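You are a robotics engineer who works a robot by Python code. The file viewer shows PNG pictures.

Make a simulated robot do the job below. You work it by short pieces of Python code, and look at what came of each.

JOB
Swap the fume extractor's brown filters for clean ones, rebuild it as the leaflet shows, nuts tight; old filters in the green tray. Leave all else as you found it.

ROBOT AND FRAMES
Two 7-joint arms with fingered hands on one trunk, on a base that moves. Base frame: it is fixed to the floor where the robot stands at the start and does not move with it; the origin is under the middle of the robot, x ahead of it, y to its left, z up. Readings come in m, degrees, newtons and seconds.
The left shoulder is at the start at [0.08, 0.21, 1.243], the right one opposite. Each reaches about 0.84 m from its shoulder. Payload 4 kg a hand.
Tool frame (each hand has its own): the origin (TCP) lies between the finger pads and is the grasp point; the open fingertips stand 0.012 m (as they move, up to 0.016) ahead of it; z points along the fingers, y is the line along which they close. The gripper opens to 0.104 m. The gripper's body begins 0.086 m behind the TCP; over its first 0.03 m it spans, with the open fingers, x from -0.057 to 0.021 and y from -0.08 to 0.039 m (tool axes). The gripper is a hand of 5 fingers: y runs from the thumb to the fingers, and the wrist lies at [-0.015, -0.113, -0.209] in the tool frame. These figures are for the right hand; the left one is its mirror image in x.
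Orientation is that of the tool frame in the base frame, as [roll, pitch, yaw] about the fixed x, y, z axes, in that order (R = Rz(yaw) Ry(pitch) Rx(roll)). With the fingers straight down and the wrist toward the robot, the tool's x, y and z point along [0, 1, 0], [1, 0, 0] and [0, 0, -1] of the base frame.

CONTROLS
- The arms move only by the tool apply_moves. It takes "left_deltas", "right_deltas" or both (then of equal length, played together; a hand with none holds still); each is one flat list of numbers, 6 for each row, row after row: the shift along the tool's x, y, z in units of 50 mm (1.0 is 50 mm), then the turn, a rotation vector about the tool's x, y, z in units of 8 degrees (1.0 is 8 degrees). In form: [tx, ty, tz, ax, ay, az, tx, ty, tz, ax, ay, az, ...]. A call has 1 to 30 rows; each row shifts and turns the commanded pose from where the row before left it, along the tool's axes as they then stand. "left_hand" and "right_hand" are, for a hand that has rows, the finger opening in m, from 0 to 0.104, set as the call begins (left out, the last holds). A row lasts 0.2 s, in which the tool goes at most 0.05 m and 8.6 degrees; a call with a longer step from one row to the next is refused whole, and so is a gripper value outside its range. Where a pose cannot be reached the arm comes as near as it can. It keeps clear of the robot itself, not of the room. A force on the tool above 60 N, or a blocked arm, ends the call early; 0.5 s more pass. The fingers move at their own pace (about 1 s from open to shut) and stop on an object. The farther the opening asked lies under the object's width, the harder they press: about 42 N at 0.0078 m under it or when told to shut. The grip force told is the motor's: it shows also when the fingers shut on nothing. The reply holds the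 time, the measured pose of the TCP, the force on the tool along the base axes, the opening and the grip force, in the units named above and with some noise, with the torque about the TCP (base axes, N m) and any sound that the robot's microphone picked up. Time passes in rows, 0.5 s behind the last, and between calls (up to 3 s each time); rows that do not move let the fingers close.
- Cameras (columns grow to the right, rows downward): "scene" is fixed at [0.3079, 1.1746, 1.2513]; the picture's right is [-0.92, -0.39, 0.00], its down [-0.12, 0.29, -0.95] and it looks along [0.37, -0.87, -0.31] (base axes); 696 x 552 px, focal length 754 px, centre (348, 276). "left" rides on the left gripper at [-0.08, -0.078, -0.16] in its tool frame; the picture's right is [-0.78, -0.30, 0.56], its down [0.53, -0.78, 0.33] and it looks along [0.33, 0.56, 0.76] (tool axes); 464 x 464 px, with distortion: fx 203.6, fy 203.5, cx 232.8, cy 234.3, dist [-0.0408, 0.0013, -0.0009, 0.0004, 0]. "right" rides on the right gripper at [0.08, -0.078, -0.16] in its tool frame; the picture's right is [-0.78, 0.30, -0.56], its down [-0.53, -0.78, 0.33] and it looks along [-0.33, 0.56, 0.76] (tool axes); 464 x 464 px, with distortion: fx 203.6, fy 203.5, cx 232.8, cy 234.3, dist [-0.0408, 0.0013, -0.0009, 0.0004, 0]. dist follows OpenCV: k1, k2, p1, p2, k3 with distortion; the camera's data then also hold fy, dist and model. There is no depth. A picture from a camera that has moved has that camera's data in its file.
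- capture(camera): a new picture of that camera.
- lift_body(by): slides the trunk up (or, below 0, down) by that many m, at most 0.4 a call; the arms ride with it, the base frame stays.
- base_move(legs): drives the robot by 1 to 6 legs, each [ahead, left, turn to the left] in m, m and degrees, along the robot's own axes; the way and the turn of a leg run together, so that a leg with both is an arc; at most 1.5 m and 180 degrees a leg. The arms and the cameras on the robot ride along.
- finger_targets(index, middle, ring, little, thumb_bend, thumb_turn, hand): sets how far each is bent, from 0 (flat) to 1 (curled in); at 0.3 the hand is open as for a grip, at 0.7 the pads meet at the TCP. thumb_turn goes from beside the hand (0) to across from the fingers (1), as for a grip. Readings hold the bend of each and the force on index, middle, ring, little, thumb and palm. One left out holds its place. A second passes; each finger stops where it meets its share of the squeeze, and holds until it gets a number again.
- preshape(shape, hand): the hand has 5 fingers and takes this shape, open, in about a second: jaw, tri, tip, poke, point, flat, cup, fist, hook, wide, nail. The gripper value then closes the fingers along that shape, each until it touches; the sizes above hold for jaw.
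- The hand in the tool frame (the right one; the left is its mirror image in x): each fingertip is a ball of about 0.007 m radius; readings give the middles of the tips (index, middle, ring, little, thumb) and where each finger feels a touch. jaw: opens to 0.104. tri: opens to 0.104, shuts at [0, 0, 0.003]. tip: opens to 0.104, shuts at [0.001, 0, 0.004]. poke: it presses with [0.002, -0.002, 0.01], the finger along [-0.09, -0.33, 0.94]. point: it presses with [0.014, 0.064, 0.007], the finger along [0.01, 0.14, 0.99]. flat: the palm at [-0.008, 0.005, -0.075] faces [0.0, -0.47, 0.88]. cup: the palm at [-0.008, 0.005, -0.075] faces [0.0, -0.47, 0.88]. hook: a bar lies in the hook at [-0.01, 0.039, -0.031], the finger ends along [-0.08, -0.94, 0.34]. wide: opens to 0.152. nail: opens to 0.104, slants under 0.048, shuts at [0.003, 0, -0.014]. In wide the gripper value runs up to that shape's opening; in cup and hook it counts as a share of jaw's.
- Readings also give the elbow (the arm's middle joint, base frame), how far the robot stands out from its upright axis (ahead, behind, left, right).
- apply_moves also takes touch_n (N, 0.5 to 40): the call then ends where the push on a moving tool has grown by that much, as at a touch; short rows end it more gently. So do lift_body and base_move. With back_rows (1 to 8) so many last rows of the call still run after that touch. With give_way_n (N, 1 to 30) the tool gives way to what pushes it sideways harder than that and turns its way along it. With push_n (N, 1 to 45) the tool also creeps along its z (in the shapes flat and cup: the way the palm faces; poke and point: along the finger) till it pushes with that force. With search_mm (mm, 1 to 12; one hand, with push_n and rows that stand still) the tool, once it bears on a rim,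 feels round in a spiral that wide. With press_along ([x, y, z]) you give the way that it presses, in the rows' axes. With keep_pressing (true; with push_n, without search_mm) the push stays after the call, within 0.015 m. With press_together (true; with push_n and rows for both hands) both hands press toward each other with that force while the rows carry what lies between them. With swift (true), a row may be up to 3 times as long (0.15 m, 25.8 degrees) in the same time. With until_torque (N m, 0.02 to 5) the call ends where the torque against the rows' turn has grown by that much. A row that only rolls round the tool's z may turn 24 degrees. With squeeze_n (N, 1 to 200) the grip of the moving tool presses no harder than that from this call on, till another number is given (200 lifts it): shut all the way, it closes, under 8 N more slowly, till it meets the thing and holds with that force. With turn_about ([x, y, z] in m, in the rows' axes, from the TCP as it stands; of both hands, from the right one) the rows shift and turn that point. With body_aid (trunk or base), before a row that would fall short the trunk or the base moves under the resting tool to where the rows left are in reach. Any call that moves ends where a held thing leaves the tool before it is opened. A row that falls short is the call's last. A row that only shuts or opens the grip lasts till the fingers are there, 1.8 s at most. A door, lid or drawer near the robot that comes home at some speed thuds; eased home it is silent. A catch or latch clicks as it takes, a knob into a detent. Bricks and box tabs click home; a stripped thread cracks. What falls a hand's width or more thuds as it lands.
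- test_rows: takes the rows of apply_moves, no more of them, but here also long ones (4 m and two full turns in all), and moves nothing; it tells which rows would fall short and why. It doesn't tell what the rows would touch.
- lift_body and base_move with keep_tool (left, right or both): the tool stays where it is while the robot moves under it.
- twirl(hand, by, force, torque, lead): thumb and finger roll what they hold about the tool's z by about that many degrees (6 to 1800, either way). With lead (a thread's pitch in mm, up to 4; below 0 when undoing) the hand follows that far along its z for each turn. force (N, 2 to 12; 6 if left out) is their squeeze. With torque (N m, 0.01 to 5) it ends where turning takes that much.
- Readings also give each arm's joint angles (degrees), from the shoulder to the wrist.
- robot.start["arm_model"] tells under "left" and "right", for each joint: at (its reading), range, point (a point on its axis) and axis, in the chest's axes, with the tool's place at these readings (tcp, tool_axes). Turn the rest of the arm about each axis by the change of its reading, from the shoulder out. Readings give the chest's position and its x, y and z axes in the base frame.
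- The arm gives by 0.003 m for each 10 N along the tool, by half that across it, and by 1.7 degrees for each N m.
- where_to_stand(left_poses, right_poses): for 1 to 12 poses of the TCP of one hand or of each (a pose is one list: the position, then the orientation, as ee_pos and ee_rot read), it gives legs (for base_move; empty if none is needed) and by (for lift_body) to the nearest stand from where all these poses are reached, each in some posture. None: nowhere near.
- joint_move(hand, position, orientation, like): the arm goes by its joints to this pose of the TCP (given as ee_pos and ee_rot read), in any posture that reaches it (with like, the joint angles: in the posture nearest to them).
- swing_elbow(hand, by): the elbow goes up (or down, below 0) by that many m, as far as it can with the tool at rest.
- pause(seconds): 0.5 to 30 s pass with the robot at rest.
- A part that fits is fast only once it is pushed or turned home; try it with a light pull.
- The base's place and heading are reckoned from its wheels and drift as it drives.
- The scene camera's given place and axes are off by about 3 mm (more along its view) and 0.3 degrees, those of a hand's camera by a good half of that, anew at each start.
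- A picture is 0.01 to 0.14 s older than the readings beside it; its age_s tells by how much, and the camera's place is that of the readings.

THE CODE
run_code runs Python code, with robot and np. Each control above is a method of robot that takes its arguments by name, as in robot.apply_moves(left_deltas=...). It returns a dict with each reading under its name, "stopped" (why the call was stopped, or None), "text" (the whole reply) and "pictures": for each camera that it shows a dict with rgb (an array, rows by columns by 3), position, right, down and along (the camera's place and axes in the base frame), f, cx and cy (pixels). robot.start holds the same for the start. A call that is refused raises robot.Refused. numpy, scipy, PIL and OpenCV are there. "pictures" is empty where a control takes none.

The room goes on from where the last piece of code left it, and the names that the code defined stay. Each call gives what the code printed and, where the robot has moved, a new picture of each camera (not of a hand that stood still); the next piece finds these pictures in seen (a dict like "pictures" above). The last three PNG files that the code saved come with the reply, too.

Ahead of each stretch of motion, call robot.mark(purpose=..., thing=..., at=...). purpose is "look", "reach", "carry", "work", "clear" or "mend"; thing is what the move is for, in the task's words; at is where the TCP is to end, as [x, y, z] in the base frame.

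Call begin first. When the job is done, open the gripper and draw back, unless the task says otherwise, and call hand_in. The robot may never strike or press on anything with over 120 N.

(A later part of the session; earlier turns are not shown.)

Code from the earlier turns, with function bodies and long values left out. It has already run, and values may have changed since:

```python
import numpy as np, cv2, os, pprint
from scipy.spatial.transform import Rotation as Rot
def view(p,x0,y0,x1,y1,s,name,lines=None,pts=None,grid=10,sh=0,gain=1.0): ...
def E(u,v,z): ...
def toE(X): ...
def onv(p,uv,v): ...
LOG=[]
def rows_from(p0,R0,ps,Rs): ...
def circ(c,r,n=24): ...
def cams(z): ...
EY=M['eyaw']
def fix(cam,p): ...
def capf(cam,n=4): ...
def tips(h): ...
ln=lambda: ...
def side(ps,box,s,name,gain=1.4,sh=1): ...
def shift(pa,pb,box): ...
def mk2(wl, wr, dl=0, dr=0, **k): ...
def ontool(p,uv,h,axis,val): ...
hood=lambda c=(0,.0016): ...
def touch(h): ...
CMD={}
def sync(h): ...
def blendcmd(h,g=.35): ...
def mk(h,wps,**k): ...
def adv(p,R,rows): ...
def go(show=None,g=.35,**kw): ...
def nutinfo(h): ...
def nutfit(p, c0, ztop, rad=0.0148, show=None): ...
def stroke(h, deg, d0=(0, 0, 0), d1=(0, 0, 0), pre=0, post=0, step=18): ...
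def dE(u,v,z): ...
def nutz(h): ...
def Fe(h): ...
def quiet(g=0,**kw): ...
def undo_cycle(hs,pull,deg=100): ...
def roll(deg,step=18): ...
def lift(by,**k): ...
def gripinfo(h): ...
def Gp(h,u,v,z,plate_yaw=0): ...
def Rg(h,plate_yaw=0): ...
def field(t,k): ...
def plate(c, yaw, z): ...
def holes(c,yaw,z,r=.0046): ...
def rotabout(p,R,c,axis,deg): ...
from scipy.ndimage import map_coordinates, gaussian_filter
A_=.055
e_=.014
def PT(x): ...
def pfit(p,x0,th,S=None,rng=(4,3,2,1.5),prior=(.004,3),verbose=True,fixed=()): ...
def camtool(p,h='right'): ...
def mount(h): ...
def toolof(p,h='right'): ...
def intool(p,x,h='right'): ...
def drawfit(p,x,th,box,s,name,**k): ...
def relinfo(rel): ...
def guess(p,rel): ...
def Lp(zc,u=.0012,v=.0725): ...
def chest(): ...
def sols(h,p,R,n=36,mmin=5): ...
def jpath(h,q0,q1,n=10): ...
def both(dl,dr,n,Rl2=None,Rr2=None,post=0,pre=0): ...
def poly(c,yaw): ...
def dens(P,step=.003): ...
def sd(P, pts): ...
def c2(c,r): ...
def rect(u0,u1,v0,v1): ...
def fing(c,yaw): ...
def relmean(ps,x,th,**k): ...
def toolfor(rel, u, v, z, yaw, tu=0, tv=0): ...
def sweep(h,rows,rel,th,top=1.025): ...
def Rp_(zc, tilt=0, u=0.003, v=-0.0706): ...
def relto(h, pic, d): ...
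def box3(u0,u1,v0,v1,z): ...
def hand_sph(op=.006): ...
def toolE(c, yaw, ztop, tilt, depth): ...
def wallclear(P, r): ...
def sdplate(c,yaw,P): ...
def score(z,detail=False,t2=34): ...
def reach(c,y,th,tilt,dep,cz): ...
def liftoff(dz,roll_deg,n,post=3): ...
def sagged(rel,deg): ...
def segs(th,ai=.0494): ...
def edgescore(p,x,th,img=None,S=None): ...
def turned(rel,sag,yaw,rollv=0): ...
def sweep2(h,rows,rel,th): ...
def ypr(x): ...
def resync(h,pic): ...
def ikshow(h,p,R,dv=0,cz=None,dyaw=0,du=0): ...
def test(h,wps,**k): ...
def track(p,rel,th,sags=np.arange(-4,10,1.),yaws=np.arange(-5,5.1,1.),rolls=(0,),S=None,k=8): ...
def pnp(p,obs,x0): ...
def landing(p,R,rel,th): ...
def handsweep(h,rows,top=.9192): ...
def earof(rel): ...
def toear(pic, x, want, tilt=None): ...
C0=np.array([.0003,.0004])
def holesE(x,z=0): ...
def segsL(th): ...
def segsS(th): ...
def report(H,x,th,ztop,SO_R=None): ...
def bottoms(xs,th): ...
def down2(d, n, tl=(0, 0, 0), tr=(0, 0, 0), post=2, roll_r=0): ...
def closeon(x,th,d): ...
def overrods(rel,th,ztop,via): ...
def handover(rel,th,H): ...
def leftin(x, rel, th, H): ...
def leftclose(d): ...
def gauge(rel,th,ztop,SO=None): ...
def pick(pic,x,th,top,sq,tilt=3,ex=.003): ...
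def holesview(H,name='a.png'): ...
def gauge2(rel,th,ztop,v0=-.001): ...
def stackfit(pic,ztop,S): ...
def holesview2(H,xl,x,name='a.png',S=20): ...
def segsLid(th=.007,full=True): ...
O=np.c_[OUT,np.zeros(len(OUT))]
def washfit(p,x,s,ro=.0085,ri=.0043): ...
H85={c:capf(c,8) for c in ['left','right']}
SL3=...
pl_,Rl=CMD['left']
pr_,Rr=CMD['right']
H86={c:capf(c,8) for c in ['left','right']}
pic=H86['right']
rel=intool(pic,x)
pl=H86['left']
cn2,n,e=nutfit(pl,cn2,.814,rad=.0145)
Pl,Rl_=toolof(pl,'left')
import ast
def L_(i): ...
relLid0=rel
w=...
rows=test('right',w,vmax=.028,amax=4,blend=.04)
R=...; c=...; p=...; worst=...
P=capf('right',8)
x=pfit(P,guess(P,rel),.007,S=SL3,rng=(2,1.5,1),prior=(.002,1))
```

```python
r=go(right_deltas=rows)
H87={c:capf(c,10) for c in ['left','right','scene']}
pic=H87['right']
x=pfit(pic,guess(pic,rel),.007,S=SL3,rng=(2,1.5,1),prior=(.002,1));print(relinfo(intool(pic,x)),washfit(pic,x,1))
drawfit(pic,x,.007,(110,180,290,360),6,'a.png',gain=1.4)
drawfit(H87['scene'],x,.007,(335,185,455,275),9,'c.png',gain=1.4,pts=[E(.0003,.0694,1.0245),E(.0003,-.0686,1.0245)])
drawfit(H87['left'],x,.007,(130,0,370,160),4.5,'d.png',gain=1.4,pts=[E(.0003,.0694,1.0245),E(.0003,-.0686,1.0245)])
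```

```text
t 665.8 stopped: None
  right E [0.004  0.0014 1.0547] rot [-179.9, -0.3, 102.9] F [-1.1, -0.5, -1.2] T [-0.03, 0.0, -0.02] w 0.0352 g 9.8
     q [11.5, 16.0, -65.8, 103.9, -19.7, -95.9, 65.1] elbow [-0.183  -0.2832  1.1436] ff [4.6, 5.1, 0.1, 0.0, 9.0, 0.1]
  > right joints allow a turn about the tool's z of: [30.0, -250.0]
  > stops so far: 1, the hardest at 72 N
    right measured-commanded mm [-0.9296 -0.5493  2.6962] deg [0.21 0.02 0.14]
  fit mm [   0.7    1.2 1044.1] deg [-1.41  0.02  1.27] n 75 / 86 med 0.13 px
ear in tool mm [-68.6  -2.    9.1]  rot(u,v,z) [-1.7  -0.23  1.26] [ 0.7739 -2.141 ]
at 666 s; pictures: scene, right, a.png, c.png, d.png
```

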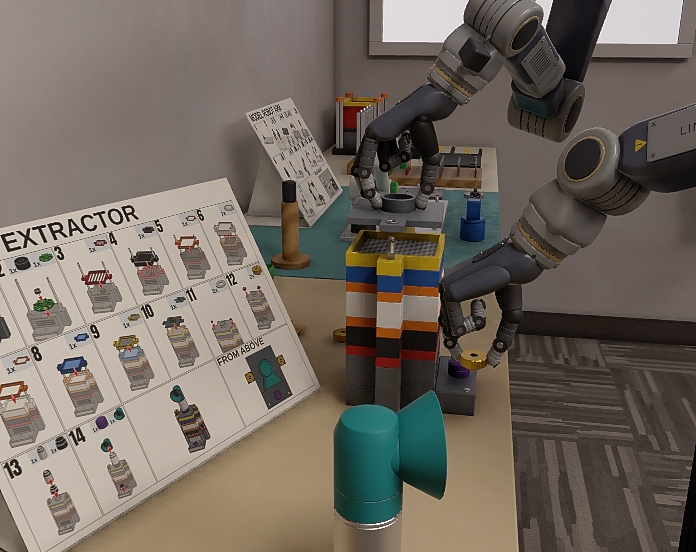

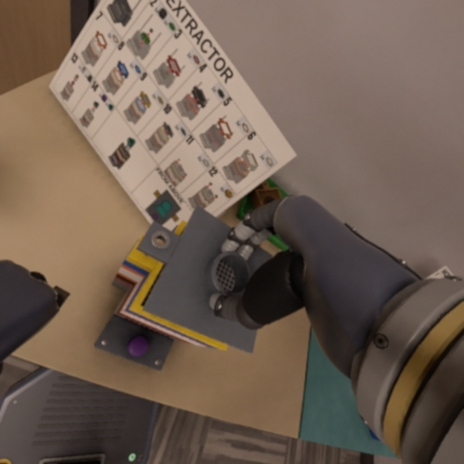

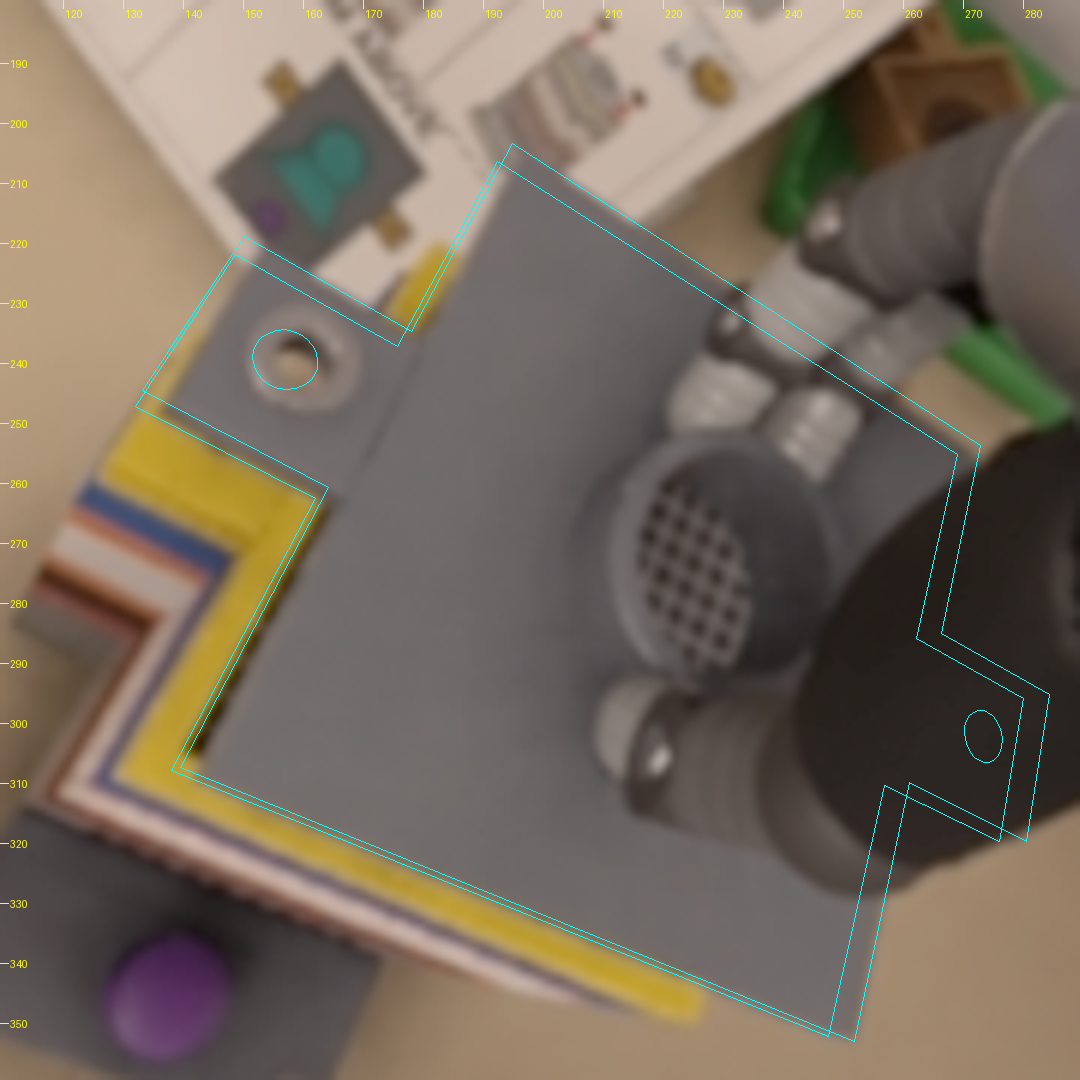

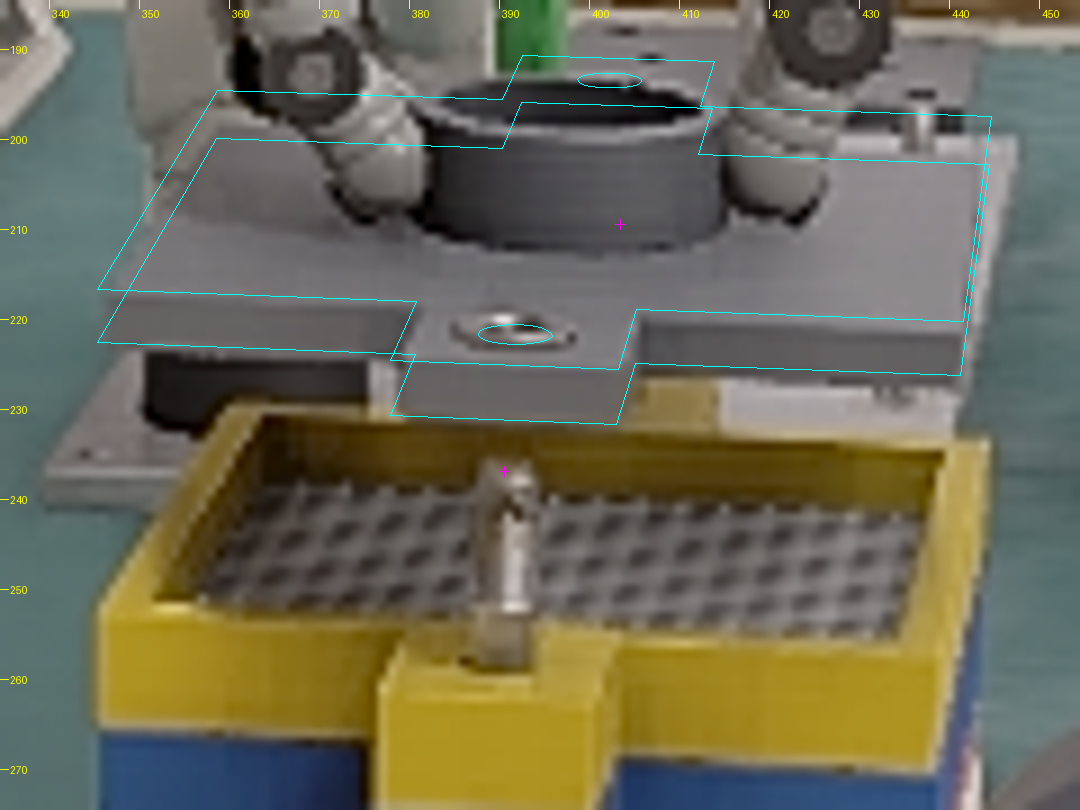

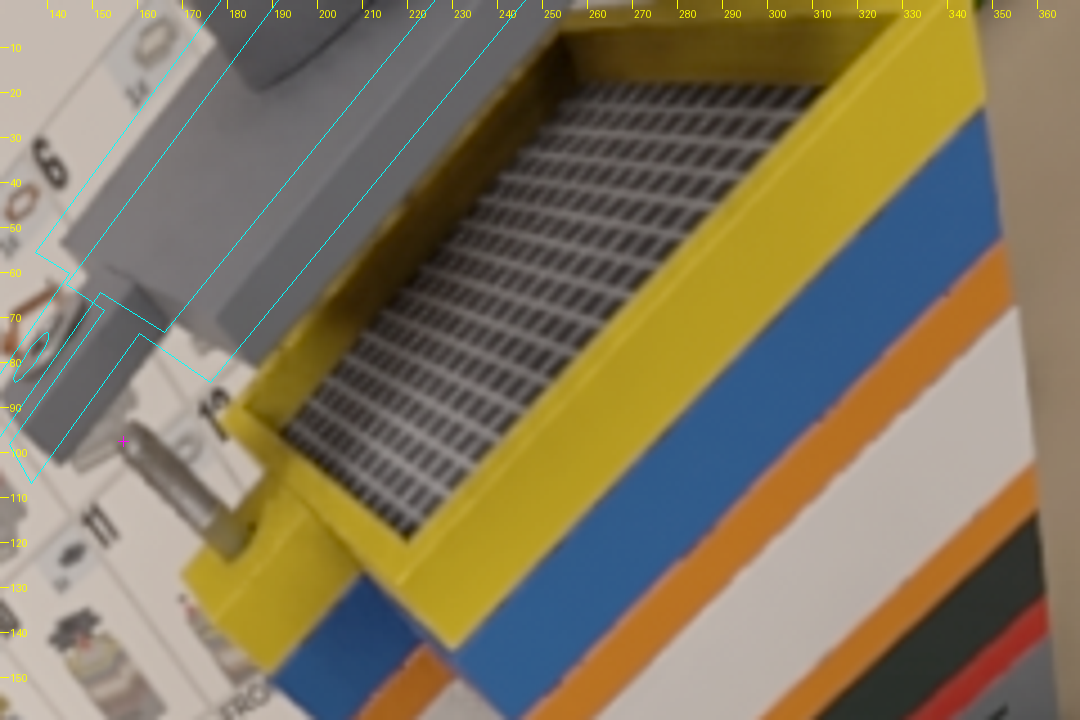

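```python
xP=pfit(P,guess(P,relLid0),.007,S=SL3,rng=(2,1.5,1),prior=(.002,.5));relP=intool(P,xP);print(relinfo(relP))
def lidgauge(H,rel,draw=True):
    pic=H['right']
    x=pfit(pic,guess(pic,rel),.007,S=SL3,rng=(1,.8),prior=(.001,.3));r2=intool(pic,x);print(relinfo(r2),'washer',washfit(pic,x,1).round(2))
    SY=[((-.05,A_,0),(-.03,A_,0)),((-.011,L_,0),(-.003,L_,0)),((-e_,.06,0),(-e_,.08,0)),((-A_,.05,0),(-A_,-.04,0)),((-A_+.0005,-A_,0),(-A_+.003,-A_,0))]
    sy=stackfit(pic,.999,SY[:4]);print('right cam: lid',(x[:3]*1e3).round(1),x[3:].round(2),'yellow',(sy[:2]*1e3).round(1),'diff',((x-sy)[:2]*1e3).round(1))
    SS=[((.052,A_,-.007),(.02,A_,-.007)),((-.018,A_,-.007),(-.052,A_,-.007)),((.052,A_,0),(.02,A_,0)),((-.018,A_,0),(-.052,A_,0)),((.012,L_,-.007),(-.012,L_,-.007)),((.012,L_,0),(-.012,L_,0)),((-A_,.05,-.007),(-A_,-.05,-.007)),((A_,A_,-.006),(A_,A_,-.001)),((A_,.05,0),(A_,.02,0)),((-e_,.06,-.007),(-e_,.08,-.007))]
    xs=pfit(H['scene'],x,.007,S=SS,fixed=(1,3),rng=(1.5,1),prior=(.004,.4));print('scene',bottoms(xs,.007))
    if draw:
        c,R=PT(x);c2,R2=PT(sy)
        view(pic,110,190,270,350,6.5,'a.png',gain=1.4,lines=[c+O@R.T,c+(O-[0,0,.007])@R.T,c+circ((0,.069,.0016),.0085)@R.T]+[c2+np.array(s)@R2.T for s in SY[:4]])
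        drawfit(H['scene'],xs,.007,(335,185,455,275),9,'c.png',gain=1.6,pts=[E(.0003,.0694,1.0245)])
    return x,sy,xs,r2
x,sy,xs,rel=lidgauge(H87,relP)
```

```text
fit mm [ -16.3 -337.   907.7] deg [-0.06  0.55 31.08] n 76 / 86 med 0.09 px
ear in tool mm [-70.8  -2.6  12.4]  rot(u,v,z) [0.03 0.47 0.32]
  fit mm [   0.9   -0.7 1042.9] deg [-0.04 -0.04  1.42] n 73 / 86 med 0.09 px
ear in tool mm [-70.5  -1.6  11.9]  rot(u,v,z) [-0.33 -0.29  1.41] washer [ 0.62 -0.23]
Traceback (most recent call last):
  File "code196", line 15, in <module>
    x,sy,xs,rel=lidgauge(H87,relP)
                ~~~~~~~~^^^^^^^^^^
  File "code196", line 7, in lidgauge
    sy=stackfit(pic,.999,SY[:4]);print('right cam: lid',(x[:3]*1e3).round(1),x[3:].round(2),'yellow',(sy[:2]*1e3).round(1),'diff',((x-sy)[:2]*1e3).round(1))
  File "code179", line 4, in stackfit
    C=[pfit(pic,(du,dv,ztop,0,0,0),.01,S=S,fixed=(2,3,4,5),rng=(1.5,1),verbose=False) for du in (-.001,.001,.003) for dv in (-.003,-.001,.001)]
       ~~~~^^^^^^^^^^^^^^^^^^^^^^^^^^^^^^^^^^^^^^^^^^^^^^^^^^^^^^^^^^^^^^^^^^^^^^^^^^
  File "code86", line 14, in pfit
    a=np.array(a);b=np.array(b);n=max(2,int(np.linalg.norm(b-a)/.003))
                                                           ~^~
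TypeError: unsupported operand type(s) for -: 'function' and 'function'
at 666 s; pictures: none, as the robot has not moved
```

```python
logd=L_;L_=.083;print(A_,e_,SL3[2])
x,sy,xs,rel=lidgauge(H87,relP)
```

```text
0.055 0.014 ((0.011, 0.083, 0), (-0.011, 0.083, 0))
  fit mm [   0.9   -0.7 1042.9] deg [-0.04 -0.04  1.42] n 73 / 86 med 0.09 px
ear in tool mm [-70.5  -1.6  11.9]  rot(u,v,z) [-0.33 -0.29  1.41] washer [ 0.62 -0.23]
[6.6 7.1 7.3 4.9 5.1 5.7 5.5 5.7 6.1]
right cam: lid [   0.9   -0.7 1042.9] [-0.04 -0.04  1.42] yellow [-1.1  2.1] diff [ 1.9 -2.8]
  fit mm [   0.5   -0.7 1041.3] deg [-0.04 -0.37  2.13] n 77 / 109 med 0.18 px
scene [[-2.0, 68.3, 1034.2], [3.2, -69.6, 1034.3]]
at 666 s; pictures: a.png, c.png
```

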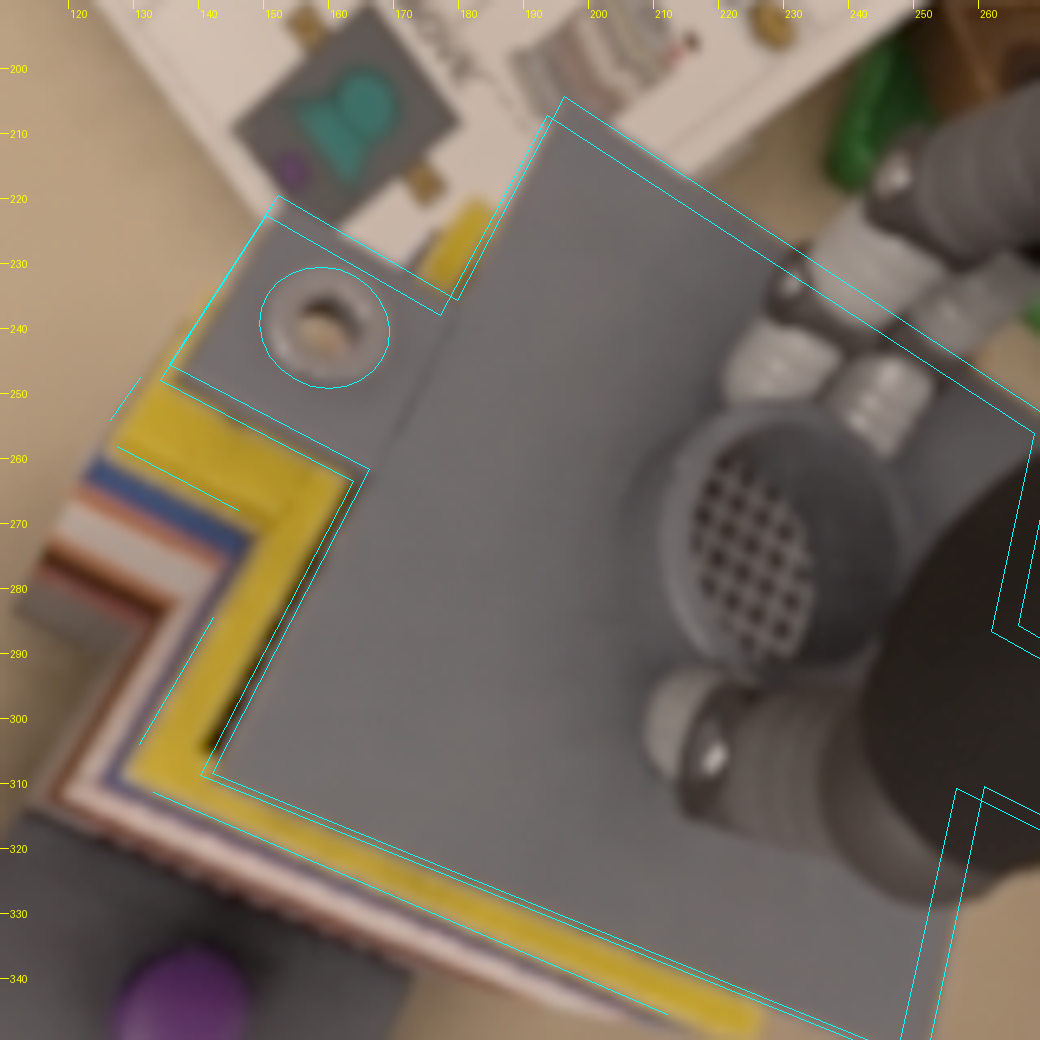

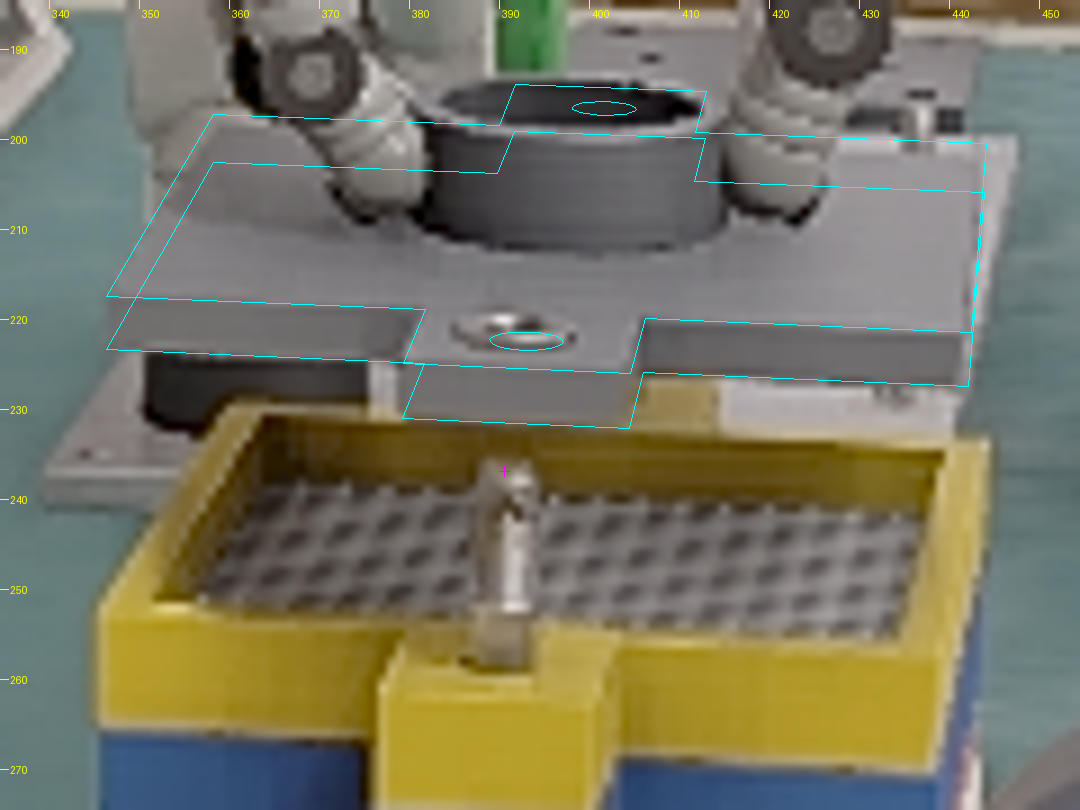

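```python
t=-.017
SYR=[((-.05,A_,t),(-.022,A_,t)),((-.011,L_,0),(-.003,L_,0)),((-e_,.06,t),(-e_,.08,t)),((-A_,.05,t),(-A_,-.04,t))]
SYL=[((-A_,.05,t),(-A_,-.05,t)),((-A_,-A_,t+.001),(-A_,-A_,-.001)),((-e_,.058,t),(-e_,.081,t)),((-e_,L_,t+.001),(-e_,L_,-.001)),((-.012,L_,0),(.012,L_,0)),((.03,A_,0),(.052,A_,0)),((-.0494,-.03,0),(-.0494,.04,0))]
SLL=[((-A_,.052,-.007),(-A_,-.0,-.007)),((-e_,.06,-.007),(-e_,.081,-.007)),((-e_,L_,-.0065),(-e_,L_,-.0005)),((A_,.05,0),(A_,.0,0)),((.03,A_,0),(.052,A_,0))]
def lidv(H,x):
    sy=stackfit(H['right'],.999,SYR);print('right cam: yellow',(sy[:2]*1e3).round(1),'lid-yellow',((x-sy)[:2]*1e3).round(1))
    pl=H['left'];img=np.dstack([gaussian_filter(pl['rgb'][...,c].astype(float),.9) for c in range(3)])
    C=[pfit(pl,(du,dv,.999+dz,0,0,0),.017,S=SYL,fixed=(3,4,5),rng=(2.5,1.5,1),verbose=False) for du in (-.001,.002) for dv in (-.002,.001) for dz in (-.001,.001)]
    yl=max(C,key=lambda c:edgescore(pl,c,.017,img,SYL))
    C=[pfit(pl,np.r_[x[:3]-sy[:3]+yl[:3]+[0,dv,dz],x[3:]],.007,S=SLL,fixed=(0,3,4,5),rng=(2.5,1.5,1),verbose=False) for dv in (-.0015,0,.0015) for dz in (-.0015,0)]
    ll=max(C,key=lambda c:edgescore(pl,c,.007,img,SLL))
    print('left cam: yellow',(yl[:3]*1e3).round(1),'lid-yellow',((ll-yl)[:3]*1e3).round(1))
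    c,R=PT(ll);c2,R2=PT(yl)
    view(pl,120,0,360,160,4.5,'d.png',gain=1.4,lines=[c+O@R.T,c+(O-[0,0,.007])@R.T,c2+O@R2.T,c2+(O-[0,0,.017])@R2.T,c2+circ((0,.069,.0255),.004)@R2.T])
    return sy,yl,ll
sy,yl,ll=lidv(H87,x)
```

```text
[6.5 7.6 7.6 7.3 7.7 7.7 4.7 5.1 5.1]
right cam: yellow [0.4 0.3] lid-yellow [ 0.4 -1. ]
left cam: yellow [  7.6  -1.3 995.3] lid-yellow [ 0.4 -2.  43. ]
at 666 s; pictures: d.png
```

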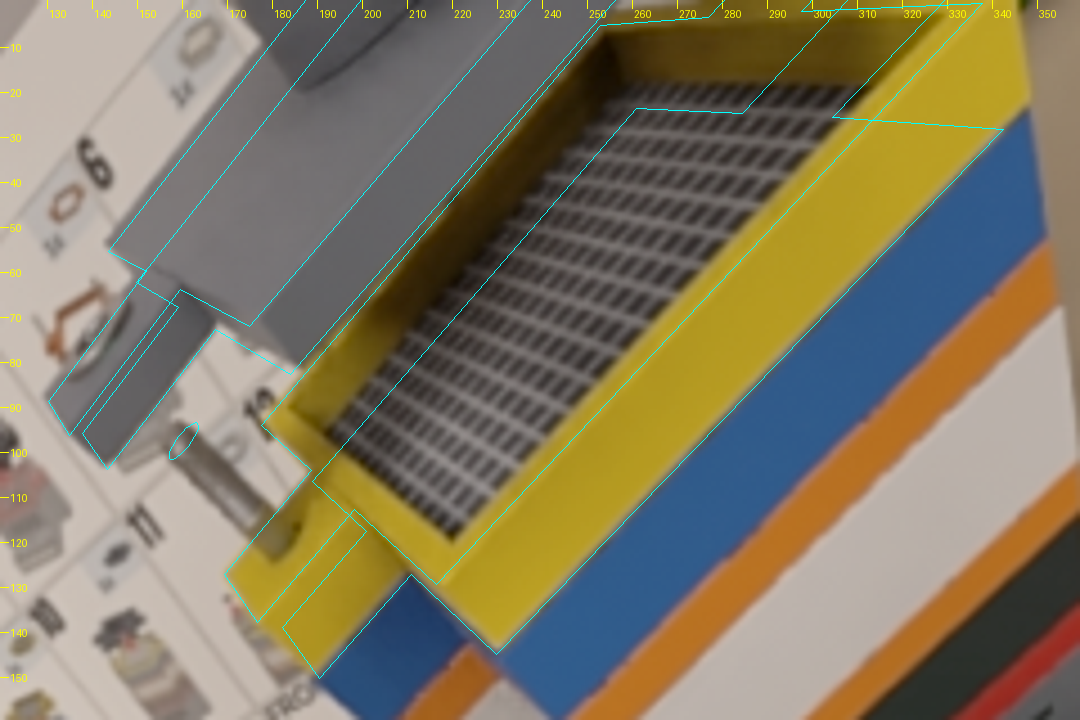

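```python
resync('right',H87['right']);p,R=CMD['right'];c=p+R@rel[0]
Q=Rot.from_euler('z',-1.65,degrees=True).as_matrix()
q=c+Q@(p-c)+dE(-.0002,.0013,-.0065)
r=go(right_deltas=mk('right',[(q,Q@R)],n=2),g=0)
H88={c:capf(c,10) for c in ['left','right','scene']}
x,sy,xs,rel=lidgauge(H88,rel);sy,yl,ll=lidv(H88,x)
```

```text
t 666.7 stopped: None
  right E [0.0056 0.0025 1.0458] rot [-179.7, -0.2, 101.2] F [0.1, -0.1, -0.9] T [-0.06, 0.01, 0.0] w 0.0352 g 9.8
     q [9.9, 16.4, -65.2, 102.1, -19.8, -96.1, 67.6] elbow [-0.183  -0.2795  1.1436] ff [4.9, 4.6, 0.0, 0.1, 9.2, 0.1]
  > right joints allow a turn about the tool's z of: [30.0, -260.0]
  > stops so far: 1, the hardest at 72 N
    right measured-commanded mm [ 1.5717  0.333  -2.7669] deg [-0.11  0.08 -0.06]
  fit mm [   1.3   -0.2 1035.6] deg [-0.41  0.12 -0.7 ] n 79 / 86 med 0.08 px
ear in tool mm [-70.6  -2.1  11.5]  rot(u,v,z) [-0.55 -0.38  1.  ] washer [ 0.59 -0.23]
[6.2 6.6 6.9 5.4 5.1 5.9 5.8 6.4 6.4]
right cam: lid [   1.3   -0.2 1035.6] [-0.41  0.12 -0.7 ] yellow [-0.8  0.9] diff [ 2.1 -1.2]
  fit mm [   0.2   -0.2 1033.9] deg [-0.41 -0.09 -1.23] n 105 / 109 med 0.20 px
scene [[1.7, 68.7, 1026.4], [-1.3, -69.3, 1027.4]]
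Traceback (most recent call last):
  File "code179", line 4, in stackfit
    C=[pfit(pic,(du,dv,ztop,0,0,0),.01,S=S,fixed=(2,3,4,5),rng=(1.5,1),verbose=False) for du in (-.001,.001,.003) for dv in (-.003,-.001,.001)]
       ~~~~^^^^^^^^^^^^^^^^^^^^^^^^^^^^^^^^^^^^^^^^^^^^^^^^^^^^^^^^^^^^^^^^^^^^^^^^^^
  File "code86", line 27, in pfit
    o=least_squares(res,(x-x0)/sc,loss='soft_l1',f_scale=.25);x=x0+o.x*sc
  File "code86", line 26, in res
    c,R=PT(x0+z*sc);return np.r_[((proj(p,c+pts[ok]@R.T)-tg[ok])*nn[ok]).sum(1),z*.3]
                                   ~~~~^^^^^^^^^^^^^^^^^
  File "code3", line 21, in proj
    return uv[:,0,:]
           ~~^^^^^^^
TypeError: 'NoneType' object is not subscriptable
at 667 s; pictures: scene, right, a.png, c.png
```

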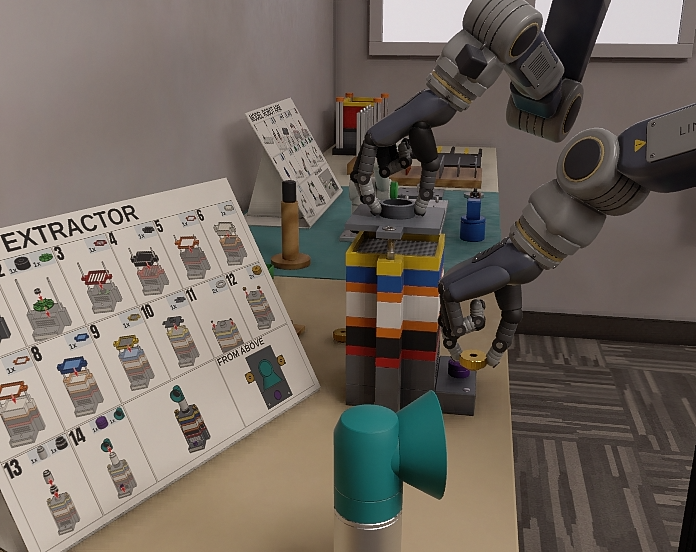

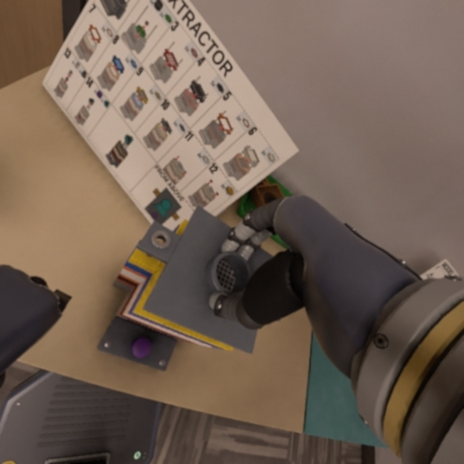

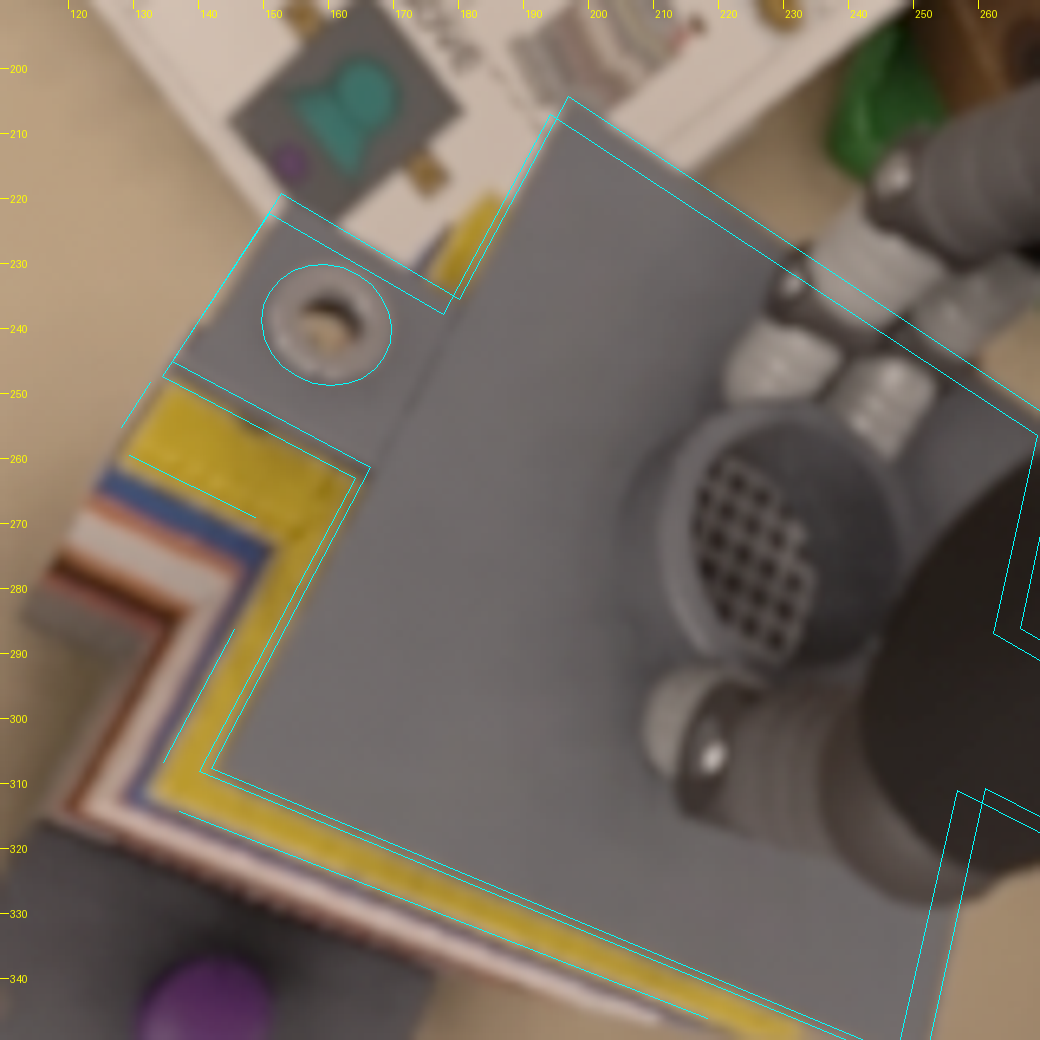

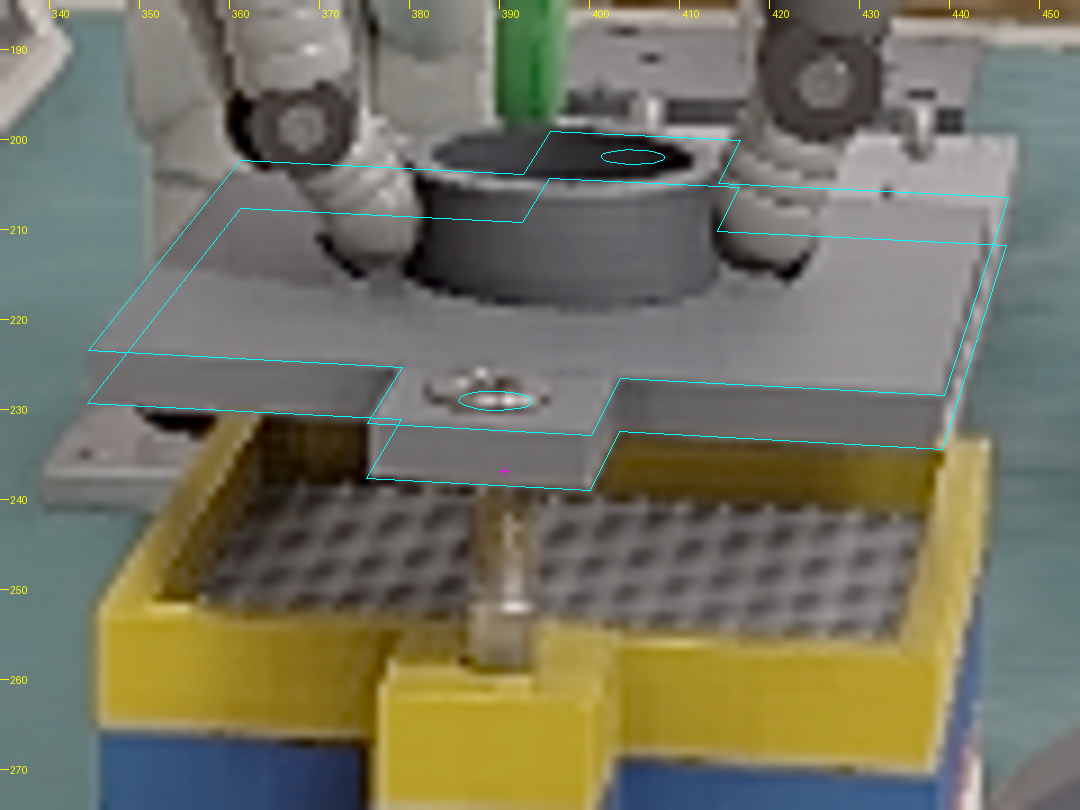

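```python
def stackfit(pic,ztop,S):
    img=np.dstack([gaussian_filter(pic['rgb'][...,c].astype(float),.9) for c in range(3)]);C=[]
    for du in (-.001,.001,.003):
        for dv in (-.003,-.001,.001):
            try: C.append(pfit(pic,(du,dv,ztop,0,0,0),.01,S=S,fixed=(2,3,4,5),rng=(1.5,1),verbose=False))
            except TypeError: pass
    sc=[edgescore(pic,c,.01,img,S) for c in C];return C[int(np.argmax(sc))]
sy,yl,ll=lidv(H88,x)
def vedge(p,y0,y1,x0,x1):
    g=p['rgb'][y0:y1+1].astype(float).mean(0);g=gaussian_filter(g,(.6,0));s=np.arange(x0,x1,.05)
    f=lambda q:np.stack([map_coordinates(g[:,k],[q],order=3) for k in range(3)],1)
    G=np.linalg.norm(f(s+.5)-f(s-.5),axis=1);return s[G.argmax()],G.max()
S_=H88['scene']
for nm,(y0,y1,x0,x1),v in [('spig L',(207,212,377,383),0),('spig R',(212,215,411,417),0),('ear L',(233,236,373,378),.083),('ear R',(234,237,398,403),.083),('corner L',(225,228,342,347),.055),('corner R',(230,233,437,441),.055),('yel ear L',(262,268,374,379),.083),('yel L',(254,262,343,348),.055),('rod L',(241,250,385,389),.069),('rod R',(241,250,392,396),.069)]:
    u,g=vedge(S_,y0,y1,x0,x1);print(nm,round(u,2),round(g),(toE(onv(S_,(u,(y0+y1)/2),v))*1e3).round(2) if True else '')
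```

```text
right cam: yellow [ 0.6 -1.2] lid-yellow [0.7 1. ]
left cam: yellow [  8.   -1.2 995.1] lid-yellow [ 0.7 -0.  34.8]
spig L 380.7 64 [-631.42 -182.71 1039.37]
spig R 413.4 17 [-670.31 -173.79 1036.12]
ear L 375.5 79 [-618.21 -100.59 1030.15]
ear R 401.6 40 [-646.69  -94.06 1030.42]
corner L 344.45 8 [-585.2  -136.88 1030.37]
corner R 439.25 78 [-691.83 -112.43 1029.63]
yel ear L 376.4 87 [-619.67 -100.25  994.59]
yel L 345.35 53 [-586.26 -136.64  992.3 ]
rod L 388.95 10 [-634.66 -111.18 1014.18]
rod R 392.25 23 [-638.33 -110.34 1014.38]
at 667 s; pictures: d.png
```

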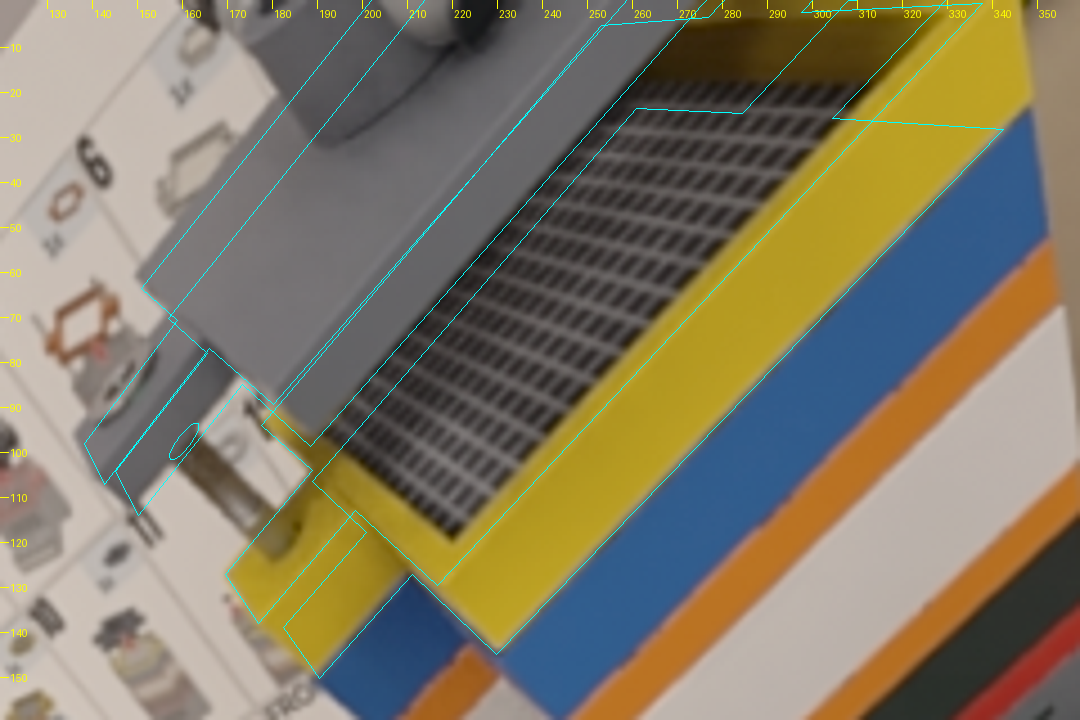

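```python
def sceneu(S_,items):
    for nm,(y0,y1,x0,x1),v,off in items:
        u,g=vedge(S_,y0,y1,x0,x1);print(nm,round(u,2),round(g),'centre u %.2f'%((onv(S_,(u,(y0+y1)/2),v)[0]-off)*1e3))
sceneu(S_,[('spig L',(207,212,377,383),0,.022),('spig R',(213,215,411,417),0,-.022),('spig R',(205,207,411,417),0,-.022),('ear L',(233,236,373,378),.083,.014),('corner L',(225,228,342,347),.055,.055),('corner R',(230,233,437,441),.055,-.055),('far R',(209,211,441,445),-.055,-.055),
 ('yel ear L',(262,268,374,379),.083,.014),('yel L',(254,262,343,348),.055,.055),('yel far R',(236,243,442,447),-.055,-.055),('rod L',(241,250,385,388),.069,.004),('rod R',(241,250,392.8,396),.069,-.004)])
view(S_,370,195,450,245,14,'c.png',gain=1.6,sh=1)
```

```text
spig L 380.7 64 centre u -0.91
spig R 415.7 15 centre u 0.40
spig R 415.3 30 centre u 1.18
ear L 375.5 79 centre u 1.62
corner L 344.45 8 centre u 0.91
corner R 439.25 78 centre u 1.51
far R 444.45 42 centre u 1.58
yel ear L 376.4 87 centre u 0.11
yel L 345.35 53 centre u -0.19
yel far R 444.1 62 centre u 0.41
rod L 387.6 9 centre u -0.50
rod R 392.8 16 centre u 1.56
at 667 s; pictures: c.png
```

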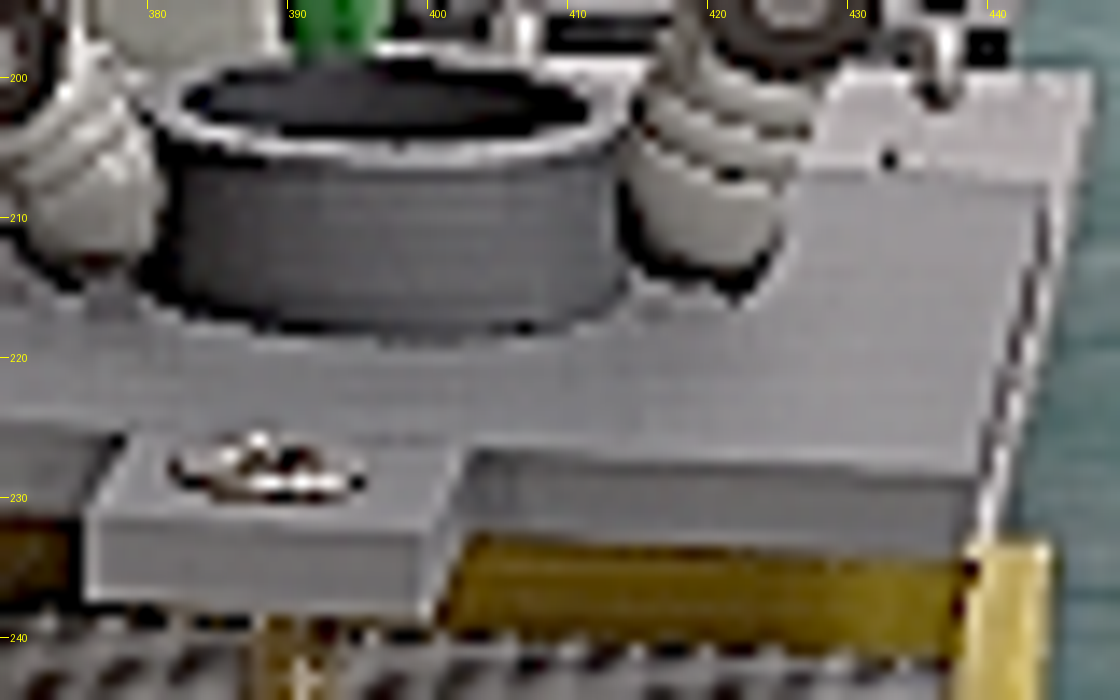

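```python
resync('right',H88['right']);p,R=CMD['right'];c=p+R@rel[0]
Q=Rot.from_euler('z',.5,degrees=True).as_matrix()
q=c+Q@(p-c)+dE(-.0010,-.0003,-.0003)
ps=[q,q+[0,0,-.001]]+[q+[0,0,-.001-.004*k] for k in range(1,8)]+[q+[0,0,-.032]]
r=go(right_deltas=rows_from(p,R,ps,[Q@R]*len(ps)),touch_n=4,g=0)
H89={c:capf(c,8) for c in ['left','right','scene']}
view(H89['scene'],335,195,455,285,9,'c.png',gain=1.5)
view(H89['left'],120,20,360,180,4.5,'d.png',gain=1.4)
view(H89['right'],110,190,270,350,6.5,'a.png',gain=1.4)
```

```text
t 668.8 stopped: stopped in row 8 (right hand): the force on the tool changed by as much as was asked; the commanded pose now lies on the row's line, as far along as the tool got
  right E [0.0031 0.0014 1.03  ] rot [-180.0, -0.3, 101.7] F [0.0, -0.3, -1.6] T [0.0, 0.01, -0.02] w 0.0355 g 9.8
     q [11.7, 13.6, -66.1, 100.2, -22.3, -92.0, 67.4] elbow [-0.199  -0.2835  1.1402] ff [4.9, 4.8, 0.1, 0.0, 9.8, 0.1]
  > right joints allow a turn about the tool's z of: [40.0, -250.0]
  > stops so far: 1, the hardest at 72 N
  > stopped in row 8 (right hand): the force on the tool changed by as much as was asked; the commanded pose now lies on the row's line, as far along as the tool got
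at 669 s; pictures: scene, right, c.png, d.png, a.png
```

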